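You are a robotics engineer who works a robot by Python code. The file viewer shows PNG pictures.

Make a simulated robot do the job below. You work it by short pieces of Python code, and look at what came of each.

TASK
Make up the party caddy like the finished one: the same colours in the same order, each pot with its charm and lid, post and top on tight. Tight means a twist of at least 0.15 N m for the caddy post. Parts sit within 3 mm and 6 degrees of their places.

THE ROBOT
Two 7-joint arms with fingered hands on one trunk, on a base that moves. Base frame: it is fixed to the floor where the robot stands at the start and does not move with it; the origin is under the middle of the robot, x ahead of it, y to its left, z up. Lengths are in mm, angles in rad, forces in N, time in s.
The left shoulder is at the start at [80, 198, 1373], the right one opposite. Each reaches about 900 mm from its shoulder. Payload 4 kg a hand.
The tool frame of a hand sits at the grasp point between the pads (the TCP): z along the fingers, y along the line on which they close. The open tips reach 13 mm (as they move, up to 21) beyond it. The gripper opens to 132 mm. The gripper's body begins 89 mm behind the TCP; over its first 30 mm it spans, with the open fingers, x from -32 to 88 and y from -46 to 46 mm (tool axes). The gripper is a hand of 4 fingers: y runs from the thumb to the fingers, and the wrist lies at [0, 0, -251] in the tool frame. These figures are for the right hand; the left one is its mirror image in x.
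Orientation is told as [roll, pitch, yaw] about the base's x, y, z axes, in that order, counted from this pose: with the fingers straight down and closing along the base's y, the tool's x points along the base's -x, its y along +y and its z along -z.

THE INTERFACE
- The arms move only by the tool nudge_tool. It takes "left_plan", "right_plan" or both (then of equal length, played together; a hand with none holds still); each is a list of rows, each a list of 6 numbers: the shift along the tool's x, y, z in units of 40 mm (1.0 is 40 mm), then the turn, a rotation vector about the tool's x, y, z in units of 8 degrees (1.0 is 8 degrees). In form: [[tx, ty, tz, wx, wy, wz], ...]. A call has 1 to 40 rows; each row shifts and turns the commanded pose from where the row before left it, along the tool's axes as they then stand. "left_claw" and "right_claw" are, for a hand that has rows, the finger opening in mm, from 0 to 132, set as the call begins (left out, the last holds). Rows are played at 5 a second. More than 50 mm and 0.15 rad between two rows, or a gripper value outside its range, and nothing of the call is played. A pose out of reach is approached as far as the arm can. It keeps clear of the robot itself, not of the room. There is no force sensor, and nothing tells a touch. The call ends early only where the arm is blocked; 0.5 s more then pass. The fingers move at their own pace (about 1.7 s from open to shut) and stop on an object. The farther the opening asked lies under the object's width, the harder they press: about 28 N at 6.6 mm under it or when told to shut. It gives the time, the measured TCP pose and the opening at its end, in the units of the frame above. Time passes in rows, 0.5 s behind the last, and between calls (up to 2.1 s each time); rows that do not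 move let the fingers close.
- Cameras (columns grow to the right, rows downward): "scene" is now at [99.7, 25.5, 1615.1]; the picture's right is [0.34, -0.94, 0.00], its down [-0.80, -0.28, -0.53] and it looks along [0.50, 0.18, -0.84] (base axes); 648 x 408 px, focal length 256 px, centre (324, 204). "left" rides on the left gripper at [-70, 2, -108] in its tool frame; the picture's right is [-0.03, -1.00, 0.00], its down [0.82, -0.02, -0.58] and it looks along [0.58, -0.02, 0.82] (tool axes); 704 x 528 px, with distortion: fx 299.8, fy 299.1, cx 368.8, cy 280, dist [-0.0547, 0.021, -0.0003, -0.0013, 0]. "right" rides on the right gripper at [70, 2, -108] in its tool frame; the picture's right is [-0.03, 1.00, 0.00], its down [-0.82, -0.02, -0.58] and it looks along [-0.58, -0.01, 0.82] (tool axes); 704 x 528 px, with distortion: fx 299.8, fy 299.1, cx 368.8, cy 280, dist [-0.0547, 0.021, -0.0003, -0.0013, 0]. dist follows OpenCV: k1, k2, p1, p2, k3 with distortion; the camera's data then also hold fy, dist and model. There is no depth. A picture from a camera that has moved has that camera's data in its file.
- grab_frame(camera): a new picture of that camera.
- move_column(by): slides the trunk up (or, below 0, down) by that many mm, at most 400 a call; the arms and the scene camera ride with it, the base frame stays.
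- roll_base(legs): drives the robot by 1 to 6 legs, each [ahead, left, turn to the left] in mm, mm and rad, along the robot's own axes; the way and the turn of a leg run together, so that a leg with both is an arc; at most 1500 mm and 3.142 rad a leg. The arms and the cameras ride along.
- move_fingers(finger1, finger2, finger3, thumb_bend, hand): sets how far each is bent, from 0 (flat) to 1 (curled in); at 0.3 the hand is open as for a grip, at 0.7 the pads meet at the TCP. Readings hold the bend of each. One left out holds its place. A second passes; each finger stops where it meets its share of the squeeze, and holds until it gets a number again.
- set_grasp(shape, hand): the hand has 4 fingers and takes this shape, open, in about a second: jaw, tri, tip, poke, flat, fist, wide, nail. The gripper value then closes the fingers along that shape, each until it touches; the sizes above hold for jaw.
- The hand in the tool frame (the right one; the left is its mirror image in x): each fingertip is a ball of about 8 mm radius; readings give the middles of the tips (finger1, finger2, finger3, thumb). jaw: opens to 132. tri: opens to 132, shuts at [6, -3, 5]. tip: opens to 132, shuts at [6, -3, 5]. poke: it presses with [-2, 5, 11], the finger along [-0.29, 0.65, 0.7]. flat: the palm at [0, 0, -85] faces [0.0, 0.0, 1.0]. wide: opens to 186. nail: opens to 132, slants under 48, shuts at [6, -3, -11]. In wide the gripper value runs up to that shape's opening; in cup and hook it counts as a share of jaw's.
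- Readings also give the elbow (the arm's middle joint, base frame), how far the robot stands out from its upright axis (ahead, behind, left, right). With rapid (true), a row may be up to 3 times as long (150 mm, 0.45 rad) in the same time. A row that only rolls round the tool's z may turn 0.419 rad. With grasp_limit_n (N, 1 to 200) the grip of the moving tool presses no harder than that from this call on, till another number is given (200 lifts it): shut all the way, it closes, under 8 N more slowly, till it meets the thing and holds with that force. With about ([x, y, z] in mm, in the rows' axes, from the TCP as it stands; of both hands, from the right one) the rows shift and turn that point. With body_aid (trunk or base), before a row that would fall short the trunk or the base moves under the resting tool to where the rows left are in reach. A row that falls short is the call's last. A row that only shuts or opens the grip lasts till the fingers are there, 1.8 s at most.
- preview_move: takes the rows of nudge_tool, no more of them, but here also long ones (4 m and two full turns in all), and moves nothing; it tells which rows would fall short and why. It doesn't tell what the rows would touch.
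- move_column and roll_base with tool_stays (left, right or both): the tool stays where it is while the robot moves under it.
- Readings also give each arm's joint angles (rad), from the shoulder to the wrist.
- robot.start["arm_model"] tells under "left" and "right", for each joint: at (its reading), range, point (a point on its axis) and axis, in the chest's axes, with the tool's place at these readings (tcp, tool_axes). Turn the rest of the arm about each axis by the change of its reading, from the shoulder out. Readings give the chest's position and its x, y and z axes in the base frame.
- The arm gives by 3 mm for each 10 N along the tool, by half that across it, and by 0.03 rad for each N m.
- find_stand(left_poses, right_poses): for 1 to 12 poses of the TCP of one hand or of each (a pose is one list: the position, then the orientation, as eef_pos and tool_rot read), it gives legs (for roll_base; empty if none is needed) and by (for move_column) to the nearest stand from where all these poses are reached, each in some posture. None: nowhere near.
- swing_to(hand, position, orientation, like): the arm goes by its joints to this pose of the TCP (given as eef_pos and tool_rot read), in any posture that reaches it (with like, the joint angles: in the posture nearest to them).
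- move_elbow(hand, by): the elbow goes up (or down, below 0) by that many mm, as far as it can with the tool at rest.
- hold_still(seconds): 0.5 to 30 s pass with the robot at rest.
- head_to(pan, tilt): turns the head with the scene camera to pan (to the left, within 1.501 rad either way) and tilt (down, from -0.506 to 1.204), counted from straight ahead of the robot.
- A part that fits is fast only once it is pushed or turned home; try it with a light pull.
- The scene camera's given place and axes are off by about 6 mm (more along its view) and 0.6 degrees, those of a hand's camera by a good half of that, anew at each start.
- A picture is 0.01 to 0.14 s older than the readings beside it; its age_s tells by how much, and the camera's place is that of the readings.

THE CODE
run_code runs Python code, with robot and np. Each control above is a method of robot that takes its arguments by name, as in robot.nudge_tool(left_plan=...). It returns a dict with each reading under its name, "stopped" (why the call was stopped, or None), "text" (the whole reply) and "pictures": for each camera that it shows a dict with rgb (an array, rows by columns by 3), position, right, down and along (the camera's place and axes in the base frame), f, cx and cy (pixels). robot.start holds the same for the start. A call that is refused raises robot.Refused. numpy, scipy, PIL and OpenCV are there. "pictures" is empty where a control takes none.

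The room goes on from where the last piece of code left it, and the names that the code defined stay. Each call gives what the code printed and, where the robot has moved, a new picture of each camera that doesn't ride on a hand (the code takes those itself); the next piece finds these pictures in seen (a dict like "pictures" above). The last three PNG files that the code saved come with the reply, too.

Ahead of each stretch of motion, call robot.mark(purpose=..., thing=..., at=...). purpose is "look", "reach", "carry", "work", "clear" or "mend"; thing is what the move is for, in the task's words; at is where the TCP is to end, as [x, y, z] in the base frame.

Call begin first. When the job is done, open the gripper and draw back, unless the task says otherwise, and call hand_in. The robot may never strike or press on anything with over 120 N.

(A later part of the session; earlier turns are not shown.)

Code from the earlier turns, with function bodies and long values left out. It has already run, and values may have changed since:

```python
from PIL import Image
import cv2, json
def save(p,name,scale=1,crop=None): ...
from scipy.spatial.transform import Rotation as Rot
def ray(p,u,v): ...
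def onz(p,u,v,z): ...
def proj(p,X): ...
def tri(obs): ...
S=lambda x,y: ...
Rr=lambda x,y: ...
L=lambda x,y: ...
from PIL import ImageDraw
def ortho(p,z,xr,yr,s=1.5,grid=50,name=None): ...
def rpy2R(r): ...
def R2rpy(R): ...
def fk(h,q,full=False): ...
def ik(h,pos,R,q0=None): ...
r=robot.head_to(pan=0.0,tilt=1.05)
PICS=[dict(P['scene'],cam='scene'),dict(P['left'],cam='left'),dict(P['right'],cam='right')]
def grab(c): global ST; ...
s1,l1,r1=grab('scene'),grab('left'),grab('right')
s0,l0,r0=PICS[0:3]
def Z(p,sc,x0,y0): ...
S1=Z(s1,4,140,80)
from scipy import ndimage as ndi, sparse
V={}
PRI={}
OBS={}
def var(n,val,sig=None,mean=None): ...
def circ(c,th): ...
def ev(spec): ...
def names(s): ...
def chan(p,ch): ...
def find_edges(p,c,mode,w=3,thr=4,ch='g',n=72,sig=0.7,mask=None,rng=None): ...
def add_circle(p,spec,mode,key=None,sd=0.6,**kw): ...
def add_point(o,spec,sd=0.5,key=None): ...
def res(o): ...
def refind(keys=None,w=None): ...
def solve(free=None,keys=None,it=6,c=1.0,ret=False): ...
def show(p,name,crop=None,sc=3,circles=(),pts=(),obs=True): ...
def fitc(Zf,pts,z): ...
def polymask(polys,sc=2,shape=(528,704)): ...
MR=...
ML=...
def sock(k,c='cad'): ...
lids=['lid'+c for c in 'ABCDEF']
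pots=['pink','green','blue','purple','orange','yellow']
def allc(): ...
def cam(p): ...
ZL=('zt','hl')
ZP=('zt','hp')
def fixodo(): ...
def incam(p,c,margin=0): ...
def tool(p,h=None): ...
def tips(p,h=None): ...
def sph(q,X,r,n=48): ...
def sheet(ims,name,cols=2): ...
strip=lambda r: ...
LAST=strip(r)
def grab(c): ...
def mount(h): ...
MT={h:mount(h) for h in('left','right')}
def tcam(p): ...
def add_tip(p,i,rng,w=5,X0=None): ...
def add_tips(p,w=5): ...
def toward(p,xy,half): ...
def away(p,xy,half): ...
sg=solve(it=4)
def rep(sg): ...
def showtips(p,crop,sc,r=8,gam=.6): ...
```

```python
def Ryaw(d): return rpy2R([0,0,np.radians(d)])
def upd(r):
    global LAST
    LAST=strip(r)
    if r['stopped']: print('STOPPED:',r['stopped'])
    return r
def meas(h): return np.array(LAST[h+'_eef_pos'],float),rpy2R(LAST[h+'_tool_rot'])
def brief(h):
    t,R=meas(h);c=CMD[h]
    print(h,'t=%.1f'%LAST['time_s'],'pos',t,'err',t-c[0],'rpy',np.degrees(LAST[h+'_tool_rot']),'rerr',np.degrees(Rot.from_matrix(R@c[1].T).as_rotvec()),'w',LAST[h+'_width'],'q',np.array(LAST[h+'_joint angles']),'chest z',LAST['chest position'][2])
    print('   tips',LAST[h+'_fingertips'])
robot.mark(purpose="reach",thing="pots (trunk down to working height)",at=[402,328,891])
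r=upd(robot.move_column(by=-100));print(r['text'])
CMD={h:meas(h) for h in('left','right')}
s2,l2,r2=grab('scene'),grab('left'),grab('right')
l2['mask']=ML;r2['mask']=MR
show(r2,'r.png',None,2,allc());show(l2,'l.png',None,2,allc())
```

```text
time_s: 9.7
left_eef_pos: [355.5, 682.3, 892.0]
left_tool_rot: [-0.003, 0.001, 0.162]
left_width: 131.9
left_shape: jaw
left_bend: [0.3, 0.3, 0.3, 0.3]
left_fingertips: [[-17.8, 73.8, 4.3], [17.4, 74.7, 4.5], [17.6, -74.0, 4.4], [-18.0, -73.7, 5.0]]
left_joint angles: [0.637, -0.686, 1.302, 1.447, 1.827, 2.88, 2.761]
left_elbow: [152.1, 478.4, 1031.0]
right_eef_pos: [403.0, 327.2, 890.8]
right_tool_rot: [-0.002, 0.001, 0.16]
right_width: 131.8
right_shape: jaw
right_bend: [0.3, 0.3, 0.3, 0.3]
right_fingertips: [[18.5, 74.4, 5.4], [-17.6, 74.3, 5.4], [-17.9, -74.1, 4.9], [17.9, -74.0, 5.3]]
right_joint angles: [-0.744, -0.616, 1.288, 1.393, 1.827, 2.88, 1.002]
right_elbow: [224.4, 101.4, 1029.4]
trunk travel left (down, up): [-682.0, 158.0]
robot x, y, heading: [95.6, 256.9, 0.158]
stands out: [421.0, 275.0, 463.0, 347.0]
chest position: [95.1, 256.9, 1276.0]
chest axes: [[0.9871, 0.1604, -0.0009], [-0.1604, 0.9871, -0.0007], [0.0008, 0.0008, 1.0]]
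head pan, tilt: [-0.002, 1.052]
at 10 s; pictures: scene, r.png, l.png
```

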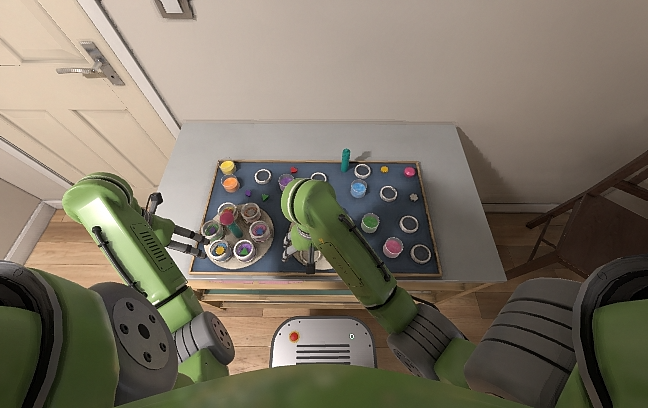

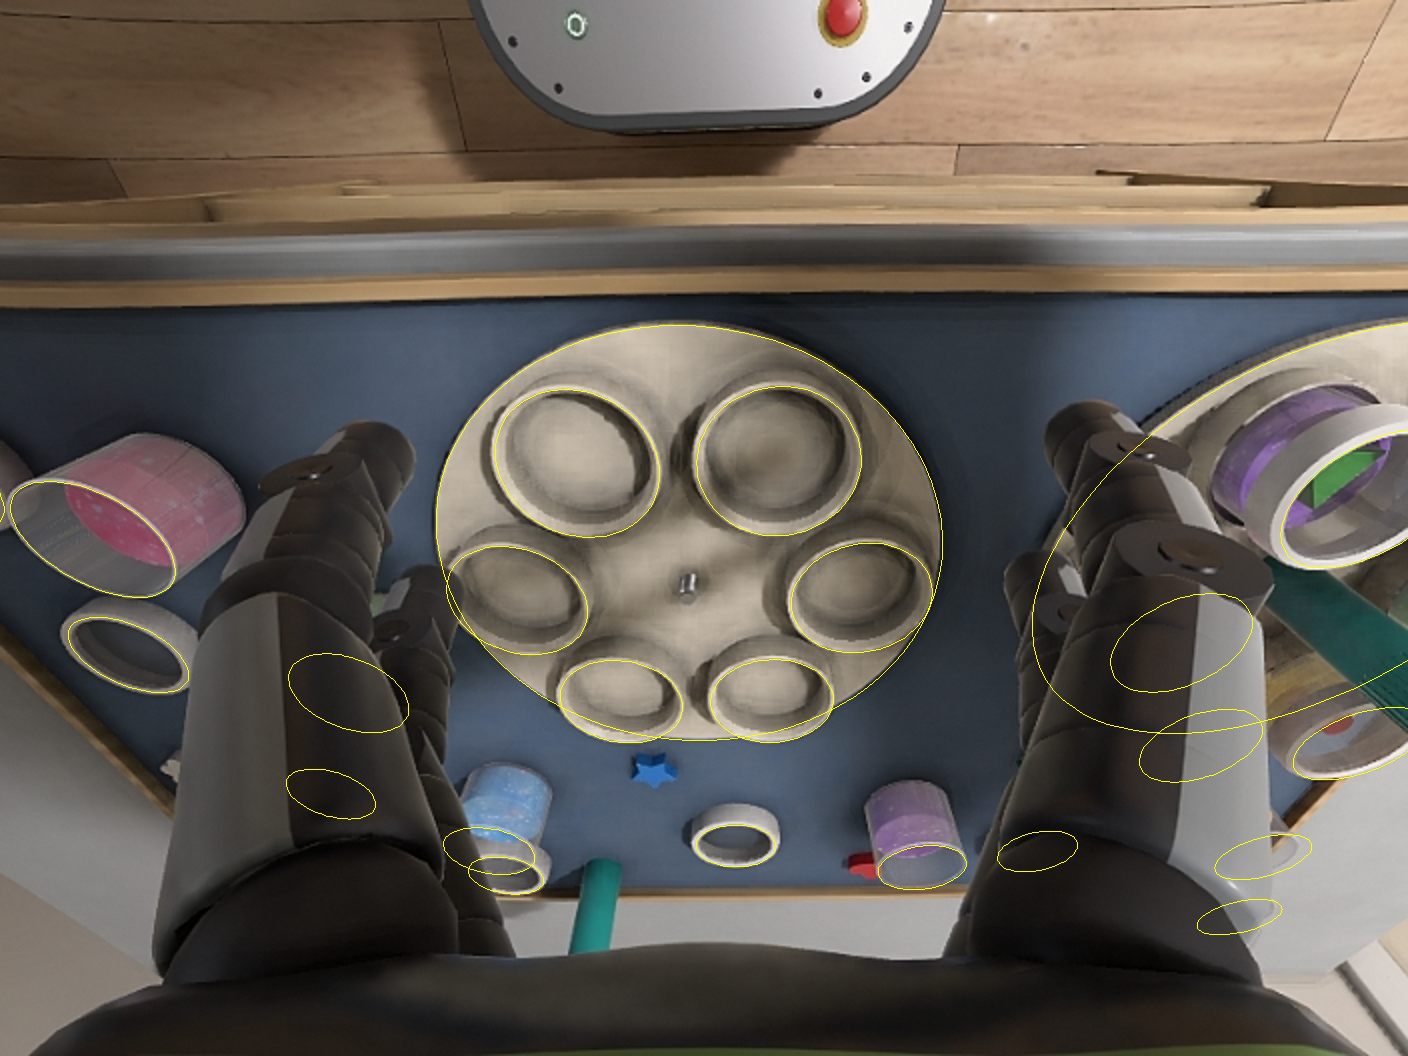

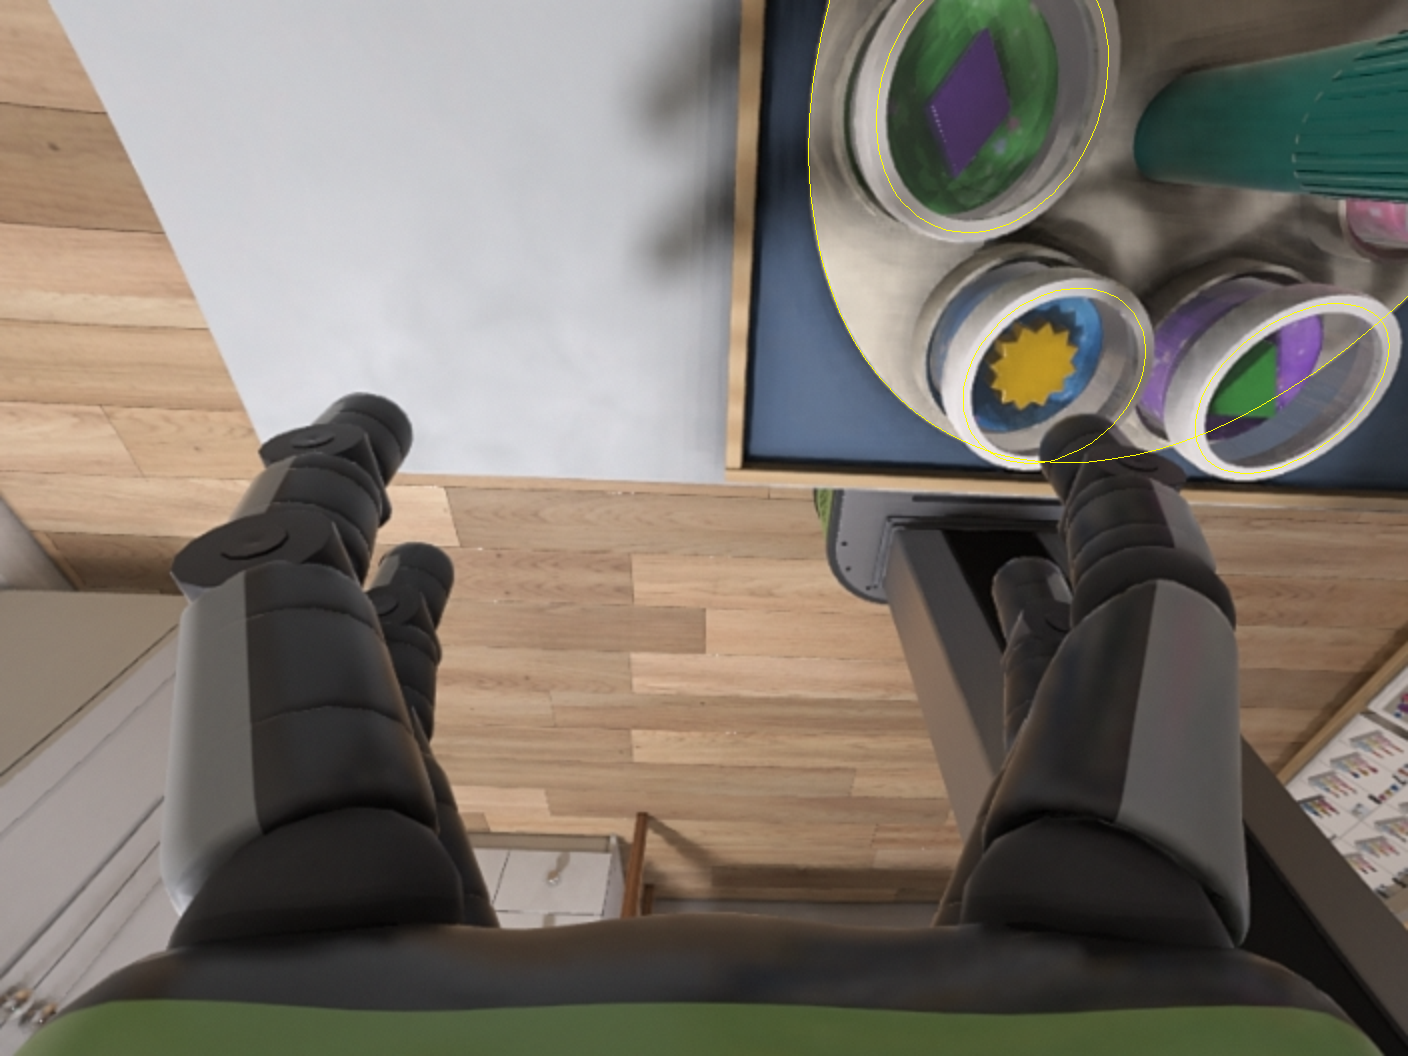

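```python
for k in range(6): add_circle(r2,(sock(k),'zs','Rs'),'ridge',w=2.5,thr=3,sig=.9)
add_circle(r2,('cad','zpl','Rpl'),'-',w=3,thr=10,ch=(1,0,0),rng=away(r2,V['cad'],150))
for c in('pink','purple'): add_circle(r2,(c,ZP,'Rp'),'ridge',w=2.2,thr=5)
for c in 'BE': add_circle(r2,('lid'+c,ZL,'Rli'),'+',w=2,thr=8,ch='min')
for k in(1,2,3): add_circle(l2,(sock(k,'fin'),'zfl','Rli'),'+',w=3,thr=5,ch='min')
add_circle(r2,(sock(3,'fin'),'zfl','Rli'),'+',w=3,thr=5,ch='min')
add_circle(l2,('fin','zpl','Rpl'),'-',w=3,thr=10,ch=(1,0,0),rng=(60,150))
for c in 'ABCDF': add_circle(s2,('lid'+c,ZL,'Rlm'),'ridge',w=1.2,thr=15,n=24,ch='min')
R2f=Z(r2,2,0,0)
add_point(R2f(655,773),('star','zc'))
sg=solve(it=3);refind(w=2);sg=solve(it=3);rep(sg)
show(r2,'r.png',(235,180,445,335),7,obs=False)
show(l2,'l.png',(400,0,704,245),4.5,obs=False)
```

```text
Rl [27.45] +- [0.11]
Rli [22.66] +- [0.04]
Rlm [24.99] +- [0.14]
Rp [24.66] +- [0.07]
Rpl [105.32] +- [0.16]
Rpo [23.21] +- [0.2]
Rr [70.13] +- [0.09]
Rs [28.58] +- [0.05]
blue [665.38 225.94] +- [0.71 0.52]
c_left [ 2.6   0.77 -0.72 -6.14  1.18 -2.95] +- [0.26 0.3  0.25 1.9  1.32 1.08]
c_right [ 1.89 -0.98 -0.27 -0.44 -2.03  2.38] +- [0.23 0.22 0.25 1.17 1.12 0.99]
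c_scene [ 2.85  0.51 -8.08 -3.03  5.9   2.68] +- [2.77 2.87 1.22 3.13 2.92 1.74]
cad [488.24 319.38] +- [0.38 0.34]
cada [0.15] +- [0.]
diam [602.89 591.1 ] +- [2.15 2.01]
fin [450.82 571.85] +- [0.31 0.3 ]
fina [0.15] +- [0.]
flower [675.5   40.93] +- [2.06 1.13]
green [544.75 180.18] +- [0.55 0.48]
heart [723.55 460.55] +- [2.07 1.22]
hl [11.39] +- [0.21]
hp [39.8] +- [0.26]
knob [766.35  56.2 ] +- [4.27 1.27]
lidA [475.41  23.53] +- [0.61 0.64]
lidB [567.82  56.79] +- [0.67 0.61]
lidC [671.27 124.35] +- [0.79 0.6 ]
lidD [750.88 218.08] +- [0.87 0.58]
lidE [689.88 365.43] +- [0.72 0.47]
lidF [673.4 558.4] +- [0.73 0.62]
odo [-0.83 -0.48 -1.33] +- [0.63 0.73 1.19]
pink [475.83 108.82] +- [0.53 0.54]
post [755.39 281.74] +- [3.81 1.01]
purple [649.09 466.09] +- [0.62 0.48]
rt [8.12] +- [0.09]
star [634.12 311.52] +- [1.67 0.62]
sun [776.2  142.14] +- [1.94 0.94]
tria [597.24 532.08] +- [1.41 1.21]
zc [789.67] +- [1.28]
zfl [838.25] +- [0.4]
zk [809.12] +- [3.06]
zpeg [891.23] +- [2.31]
zpl [795.36] +- [0.49]
zs [809.35] +- [0.45]
zt [787.28] +- [0.58]
at 10 s; pictures: r.png, l.png
```

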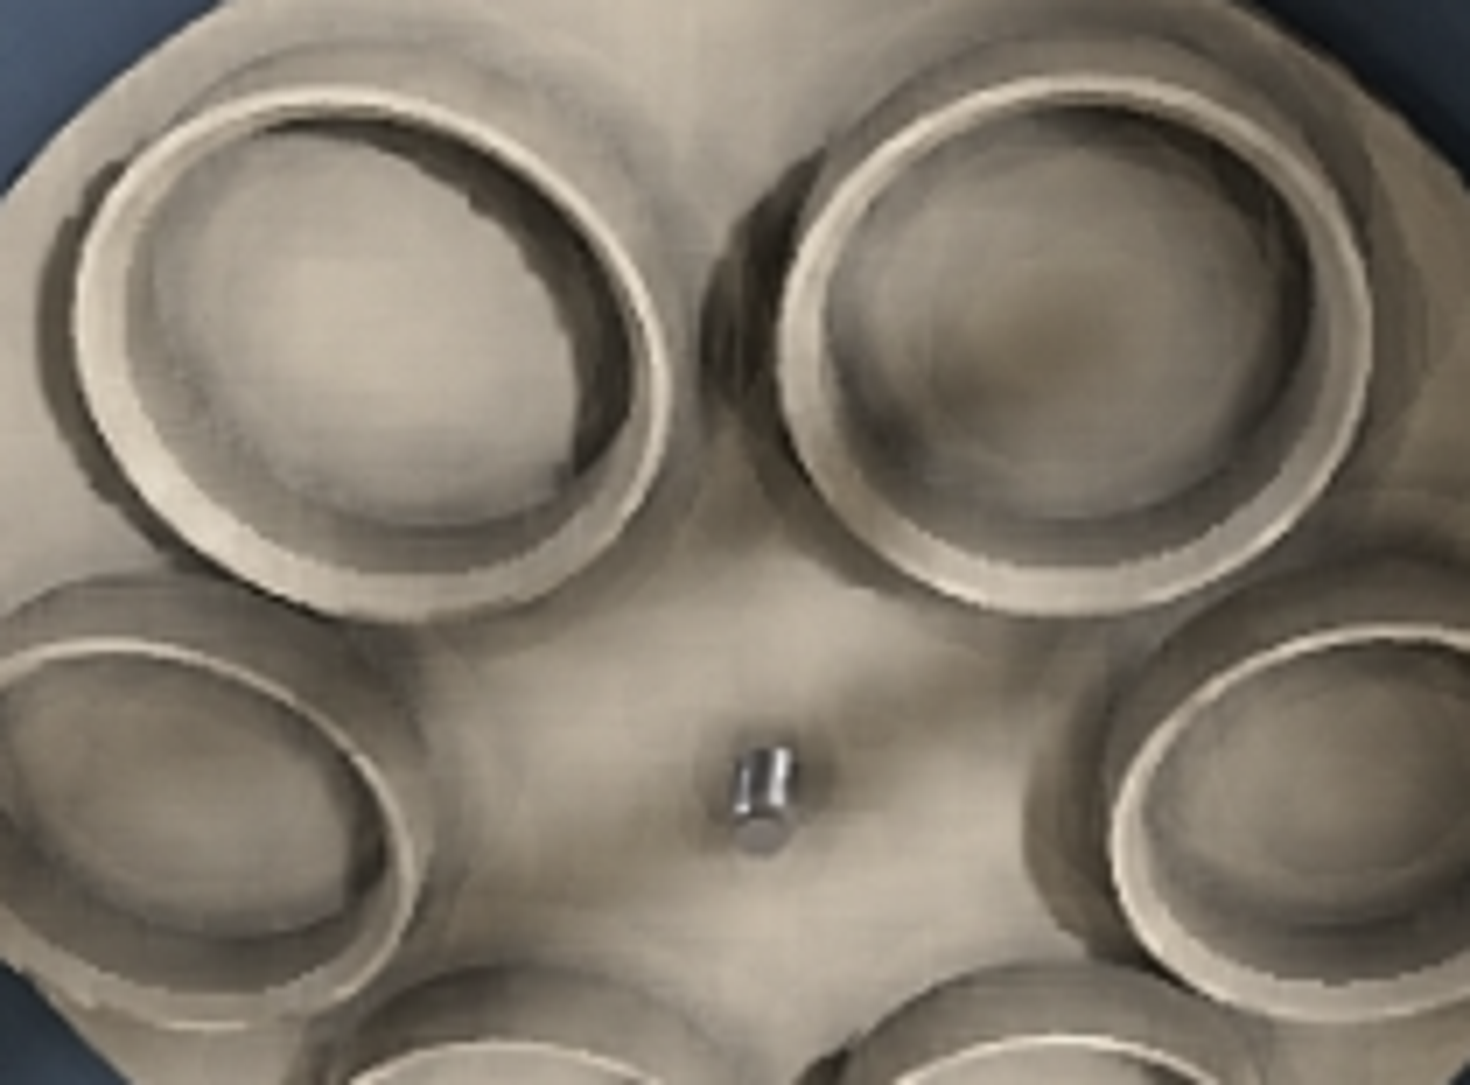

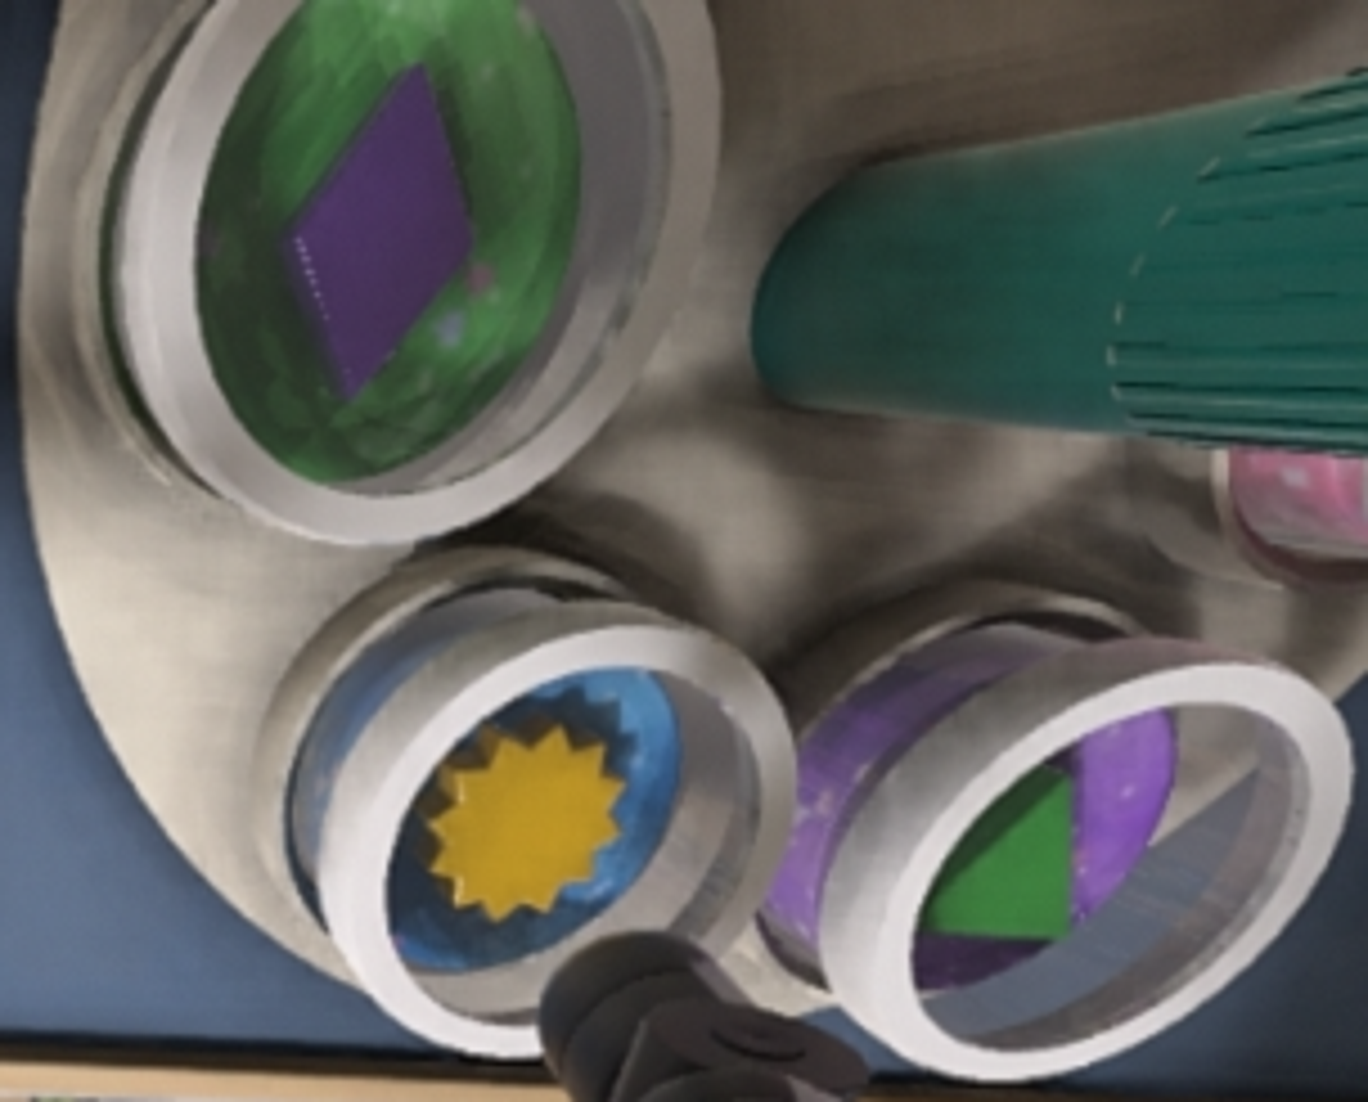

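```python
YAW={h:np.degrees(R2rpy(CMD[h][1])[2]) for h in CMD}
def dense(pts,blend):
    pts=[np.array(p,float) for p in pts];out=[pts[0]]
    def seg(a,b):
        n=max(2,int(np.linalg.norm(b-a)/.5));return [a+(b-a)*t for t in np.linspace(0,1,n)[1:]]
    cur=pts[0]
    for i in range(1,len(pts)-1):
        a,b,c=pts[i-1],pts[i],pts[i+1];la,lc=np.linalg.norm(b-a),np.linalg.norm(c-b)
        if la<1e-6 or lc<1e-6: continue
        bl=blend[i-1] if isinstance(blend,(list,tuple)) else blend
        bi,bo=bl if isinstance(bl,tuple) else (bl,bl)
        ra=min(bi,la*(1 if i==1 else .5));rc=min(bo,lc*(1 if i==len(pts)-2 else .5))
        p0=b+(a-b)/la*ra;p1=b+(c-b)/lc*rc
        out+=seg(cur,p0);out+=[(1-t)**2*p0+2*t*(1-t)*b+t*t*p1 for t in np.linspace(0,1,120)[1:]];cur=p1
    out+=seg(cur,pts[-1]);out=np.array(out)
    return out[np.r_[True,np.linalg.norm(np.diff(out,axis=0),axis=1)>1e-7]]
def path(h,pts,yaw=None,blend=40,v=42,a=14,turn=(0,1),vend=None,dend=12,v0=None,d0=10,start=None,tilt=None):
    p0,R0_,y0=(CMD[h][0],CMD[h][1],YAW[h]) if start is None else start
    yaw=y0 if yaw is None else yaw
    D=dense([p0]+list(pts),blend)
    if len(D)<2: D=np.array([p0,p0+1e-6]);D=np.linspace(D[0],D[1],400)
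    s=np.r_[0,np.cumsum(np.linalg.norm(np.diff(D,axis=0),axis=1))];Lh=s[-1]
    ta,tb=[(t*Lh if 0<=t<=1 else (t if t>1 else Lh+t)) for t in turn]
    f=np.clip((s-ta)/max(tb-ta,1e-9),0,1);f=.6*f+.4*f*f*(3-2*f);Y=y0+(yaw-y0)*f
    ds=np.maximum(np.diff(s),abs(np.diff(Y))/8.2*v)+1e-9
    vl=np.full(len(s),float(v))
    if vend: vl[s>Lh-dend]=vend
    if v0: vl[s<d0]=np.minimum(vl[s<d0],v0)
    vl[0]=vl[-1]=min(2,vl.min())
    for i in range(1,len(s)): vl[i]=min(vl[i],np.sqrt(vl[i-1]**2+2*a*ds[i-1]))
    for i in range(len(s)-2,-1,-1): vl[i]=min(vl[i],np.sqrt(vl[i+1]**2+2*a*ds[i]))
    T=np.r_[0,np.cumsum(2*ds/(vl[1:]+vl[:-1]))];n=max(1,int(np.ceil(T[-1]-.05)))
    ts=np.linspace(0,T[-1],n+1)[1:]
    e0=Rot.from_matrix(R0_@Ryaw(y0).T).as_rotvec();e1=np.zeros(3) if tilt is None else np.radians(tilt)
    out=[]
    for t in ts:
        y=np.interp(t,T,Y);u=np.interp(t,T,f) if tilt is not None or np.linalg.norm(e0)>.02 else t/T[-1]
        out.append((np.array([np.interp(t,T,D[:,k]) for k in range(3)]),Rot.from_rotvec(e0*(1-u)+e1*u).as_matrix()@Ryaw(y),y))
    return out
def rows(h,poses):
    p,R=CMD[h];out=[]
    for p1,R1,_ in poses:
        out.append([float(x) for x in np.r_[R.T@(p1-p)/40,np.degrees(Rot.from_matrix(R.T@R1).as_rotvec())/8]]);p,R=p1,R1
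    return out
def hold(h,n,at=None): return [at or (CMD[h][0],CMD[h][1],YAW[h])]*n
def pad(left,right):
    pl={h:list(x) for h,x in(('left',left),('right',right)) if x}
    n=max(len(x) for x in pl.values())
    return {h:x+[x[-1]]*(n-len(x)) for h,x in pl.items()}
def preview(left=None,right=None):
    pl=pad(left,right);r=robot.preview_move(**{h+'_plan':rows(h,x) for h,x in pl.items()});print(len(list(pl.values())[0]),'rows:',r['text']);return r
LOG=[]
def play(left=None,right=None,lw=None,rw=None,quiet=False,**kw):
    pl=pad(left,right);args={h+'_plan':rows(h,x) for h,x in pl.items()}
    if lw is not None: args['left_claw']=lw
    if rw is not None: args['right_claw']=rw
    r=upd(robot.nudge_tool(**args,**kw))
    for h,x in pl.items(): CMD[h]=(x[-1][0],x[-1][1]);YAW[h]=x[-1][2]
    LOG.append((dict(LAST),{h:CMD[h] for h in CMD}))
    extra=[l for l in r['text'].split('\n') if not any(l.startswith(k) for k in LAST)]
    if extra: print('NOTE',extra)
    if r['stopped']:
        for h in pl: brief(h)
        raise RuntimeError('stopped')
    if not quiet:
        for h in pl: brief(h)
    return r
def SK(k): return sock(k)()
for p in(s1,s2,s0):
    pass
for n in('orange','yellow'):
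    PRI.pop(n,None)
V['orange']=onz(cam(s1),*S1(390,466)[1:],827)[:2];V['yellow']=onz(cam(s1),*S1(380,398)[1:],827)[:2];print(V['orange'],V['yellow'])
sheet([show(s1,None,(222,165,262,215),14,allc(),obs=False),show(s2,None,(210,150,250,200),14,allc(),obs=False)],'s.png')
PR=path('right',[[*V['pink'],868]],8.6)
PL=path('left',[[480,690,891],[*V['orange'],872]],-171.4,blend=100)
preview(PL,PR)
```

```text
[615.3  650.46] [685.6  683.46]
25 rows: every row is in reach
left fingertips at the last pose, as now bent (base frame): [[607.0, 576.0, 866.0], [642.0, 581.0, 866.0], [621.0, 727.0, 867.0], [585.0, 722.0, 867.0]]
right fingertips at the last pose, as now bent (base frame): [[446.0, 179.0, 864.0], [482.0, 185.0, 864.0], [504.0, 39.0, 863.0], [468.0, 33.0, 863.0]]
at 10 s; pictures: scene, s.png
```

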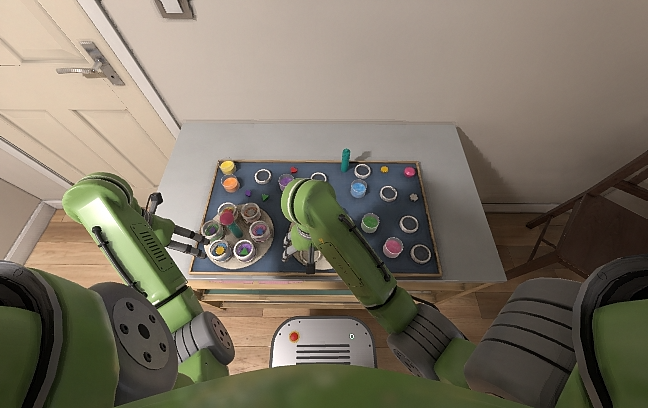

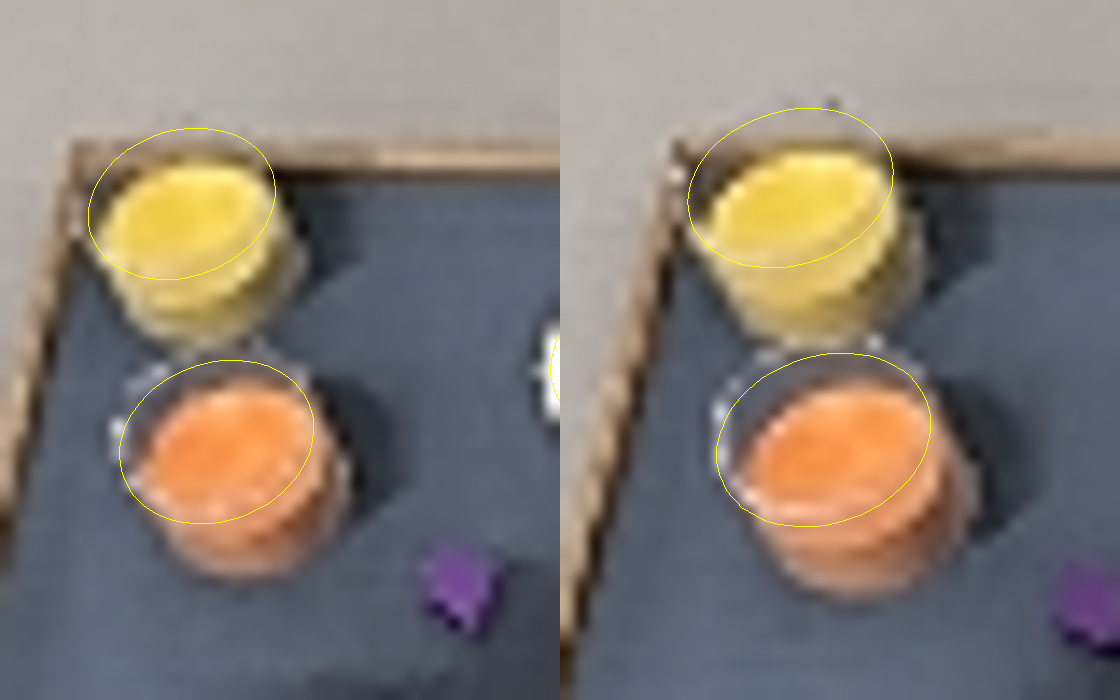

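```python
V['orange']=np.array([618.,653]);V['yellow']=np.array([689.,686])
PL=path('left',[[480,690,891],[*V['orange'],872]],-171.4,blend=100)
robot.mark(purpose="reach",thing="pink pot (right hand) and orange pot (left hand)",at=[*map(float,V['pink']),868])
play(PL,PR,lw=64,rw=64)
l3,r3=grab('left'),grab('right')
show(r3,'r.png',None,2,allc());show(l3,'l.png',None,2,allc())
```

```text
left t=15.7 pos [617.6 654.6 872.9] err [-0.4  1.6  0.9] rpy [   0.06   -0.06 -171.37] rerr [-0.07  0.05  0.03] w 64.2 q [0.22 0.2  1.06 0.52 2.35 2.23 0.55] chest z 1276.4
   tips [[-17.7, 40.5, 4.8], [17.9, 39.7, 4.9], [17.6, -39.2, 4.8], [-17.5, -40.7, 5.4]]
right t=15.7 pos [475.9 108.6 867.2] err [ 0.07 -0.22 -0.8 ] rpy [0.   0.17 8.82] rerr [-0.03  0.17  0.22] w 63.9 q [ 0.03 -0.83  1.27  1.56  2.03  2.66  0.43] chest z 1276.4
   tips [[17.7, 40.0, 4.8], [-18.0, 40.0, 4.6], [-17.1, -39.5, 5.2], [17.9, -40.6, 5.5]]
at 16 s; pictures: scene, r.png, l.png
```

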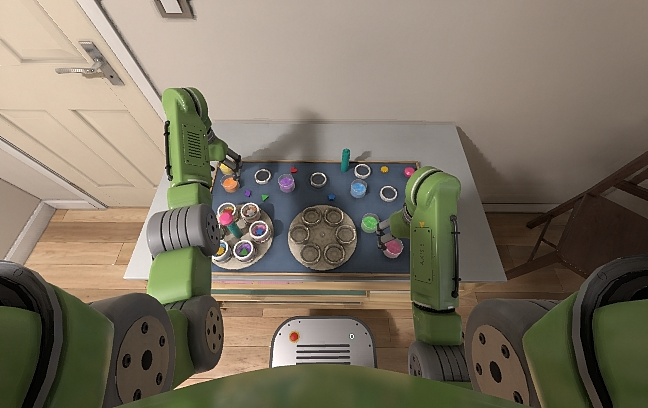

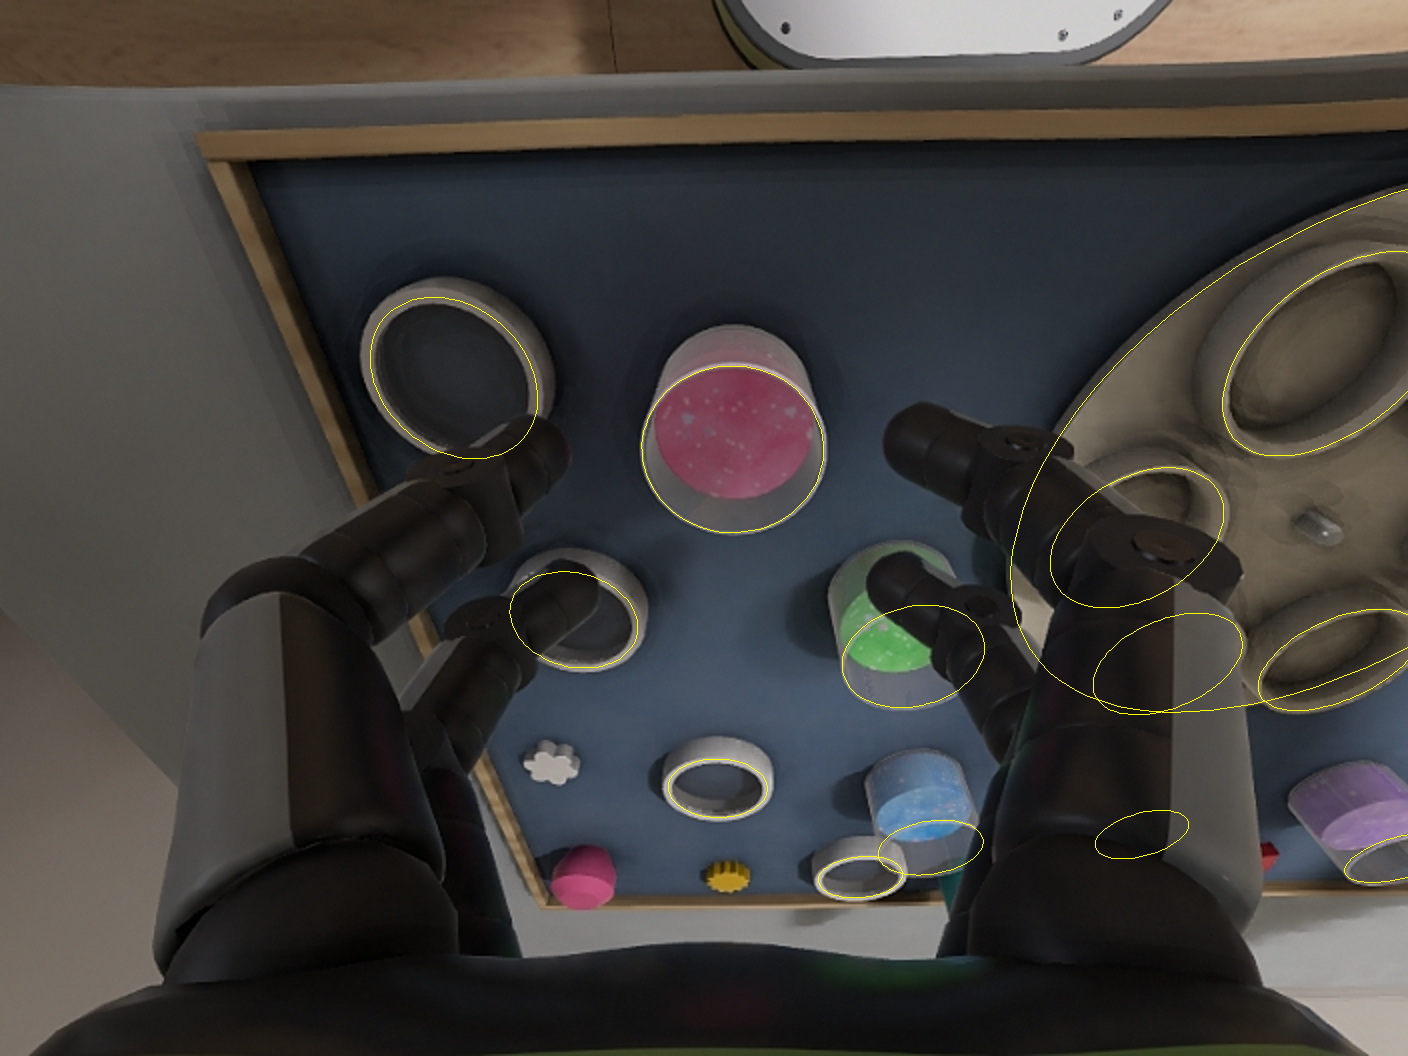

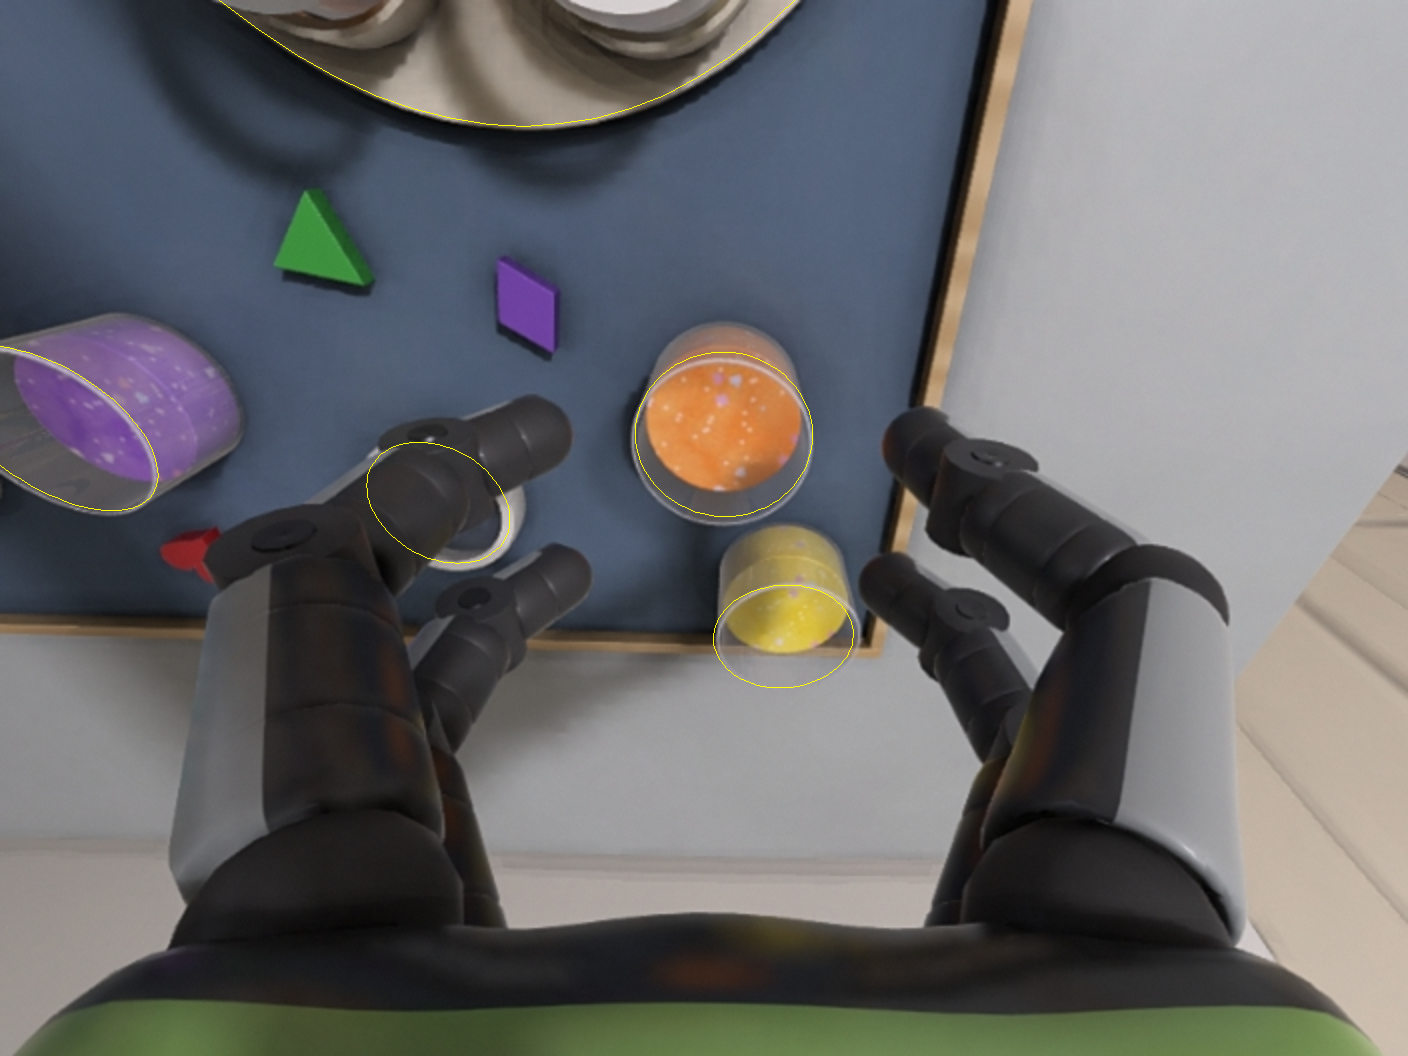

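```python
def automask(p):
    q=tcam(p);m=np.zeros(p['rgb'].shape[:2],np.uint8)
    for X in p['st'][p['cam']+'_fingertips']:
        X=np.array(X);sg_=np.sign(X[1]);J1=np.array([X[0],X[1]+sg_*.3*(74-abs(X[1]))+0*sg_,X[2]-19]);J2=np.array([X[0],sg_*(48+.27*abs(X[1])),-40]);J3=np.array([X[0],sg_*36,-85])
        for (A,ra),(B,rb) in(((X,9),(J1,11.5)),((J1,11.5),(J2,13)),((J2,13),(J3,13))):
            for t in np.linspace(0,1,6):
                uv=sph(q,A+(B-A)*t,ra+(rb-ra)*t,24)
                if np.abs(uv).max()<3000: cv2.fillConvexPoly(m,uv.round().astype(np.int32),1)
    m[455:]=1
    return m>0
_grab=grab
def grab(c):
    p=_grab(c)
    if c!='scene': p['mask']=automask(p)
    return p
for p in(l3,r3):p['mask']=automask(p)
FREE=set(lids+pots)
def observe(p,what=None,w=3,socks=range(6),fin=True):
    ks=[]
    for n in (FREE if what is None else what):
        c=ev((n,ZL,'Rli') if n in lids else (n,ZP,'Rp'))
        if not incam(p,c) or np.linalg.norm(c[:3]-p['position'])>380: continue
        ks.append(add_circle(p,(n,ZL,'Rli'),'+',w=w,thr=6,ch='min') if n in lids else add_circle(p,(n,ZP,'Rp'),'ridge',w=w,thr=4))
    for k in socks:
        c=ev((sock(k),'zs','Rs'))
        if incam(p,c,20) and np.linalg.norm(c[:3]-p['position'])<380: ks.append(add_circle(p,(sock(k),'zs','Rs'),'ridge',w=w,thr=2,sig=.9,sd=1.0))
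    for c in(('cad','fin') if fin else ('cad',)):
        ks.append(add_circle(p,(c,'zpl','Rpl'),'-',w=w,thr=8,ch=(1,0,0),n=120,rng=away(p,V[c],60) if np.linalg.norm(p['position'][:2]-V[c])>105 else None))
    out=[]
    for k in ks:
        if len(OBS[k]['th'])<12: del OBS[k]
        else: out.append(k)
    return out
k3=observe(l3,w=5)+observe(r3)
for p in(l3,r3): add_tips(p,3)
sg=solve(it=3);refind(k3,w=2);sg=solve(it=3);rep(sg)
def masked(p):
    q=dict(p);q['rgb']=np.where(p['mask'][...,None],p['rgb']//2+np.array([60,0,0],np.uint8),p['rgb']);return q
sheet([show(masked(l3),None,None,1),show(masked(r3),None,None,1)],'s.png')
show(l3,'l.png',(70,80,300,300),6,obs=False);show(r3,'r.png',(250,355,400,465),9,obs=False)
```

```text
Rl [27.4] +- [0.11]
Rli [22.65] +- [0.03]
Rlm [24.95] +- [0.13]
Rp [24.7] +- [0.04]
Rpl [105.2] +- [0.13]
Rpo [23.17] +- [0.17]
Rr [70.08] +- [0.07]
Rs [28.58] +- [0.04]
blue [664.82 226.16] +- [0.45 0.38]
c_left [ 2.6   1.28 -0.57 -2.96  1.35 -2.78] +- [0.21 0.26 0.22 1.69 1.19 0.94]
c_right [ 2.   -0.89 -0.13 -0.66 -2.54  3.1 ] +- [0.18 0.19 0.22 1.04 0.95 0.85]
c_scene [ 2.82  0.61 -7.72 -2.93  6.05  3.34] +- [2.74 2.86 1.04 3.12 2.89 1.58]
cad [488.2 319.4] +- [0.27 0.24]
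cada [0.15] +- [0.]
diam [602.7  590.66] +- [2.08 1.96]
fin [451.03 571.85] +- [0.26 0.26]
fina [0.15] +- [0.]
flower [674.76  41.19] +- [1.97 1.02]
green [544.46 180.36] +- [0.35 0.32]
heart [723.11 460.15] +- [1.98 1.16]
hl [11.41] +- [0.2]
hp [39.77] +- [0.22]
knob [765.58  56.36] +- [4.2  1.16]
lidA [475.    23.89] +- [0.4  0.43]
lidB [567.24  57.14] +- [0.43 0.41]
lidC [670.63 124.38] +- [0.51 0.41]
lidD [750.24 218.01] +- [0.57 0.43]
lidE [689.45 365.19] +- [0.45 0.34]
lidF [673.09 557.93] +- [0.45 0.36]
odo [-0.91 -0.25 -1.23] +- [0.53 0.62 1.11]
orange [619.54 652.47] +- [0.38 0.37]
pink [475.48 109.19] +- [0.34 0.35]
post [754.84 281.59] +- [3.76 0.95]
purple [648.83 465.76] +- [0.39 0.33]
rt [8.06] +- [0.07]
star [633.71 311.41] +- [1.6  0.55]
sun [775.46 142.16] +- [1.81 0.83]
tria [597.03 531.67] +- [1.35 1.15]
yellow [687.41 687.21] +- [0.48 0.45]
zc [790.42] +- [1.21]
zfl [838.57] +- [0.34]
zk [809.79] +- [3.03]
zpeg [891.81] +- [2.28]
zpl [795.8] +- [0.4]
zs [809.85] +- [0.34]
zt [788.] +- [0.42]
at 16 s; pictures: s.png, l.png, r.png
```

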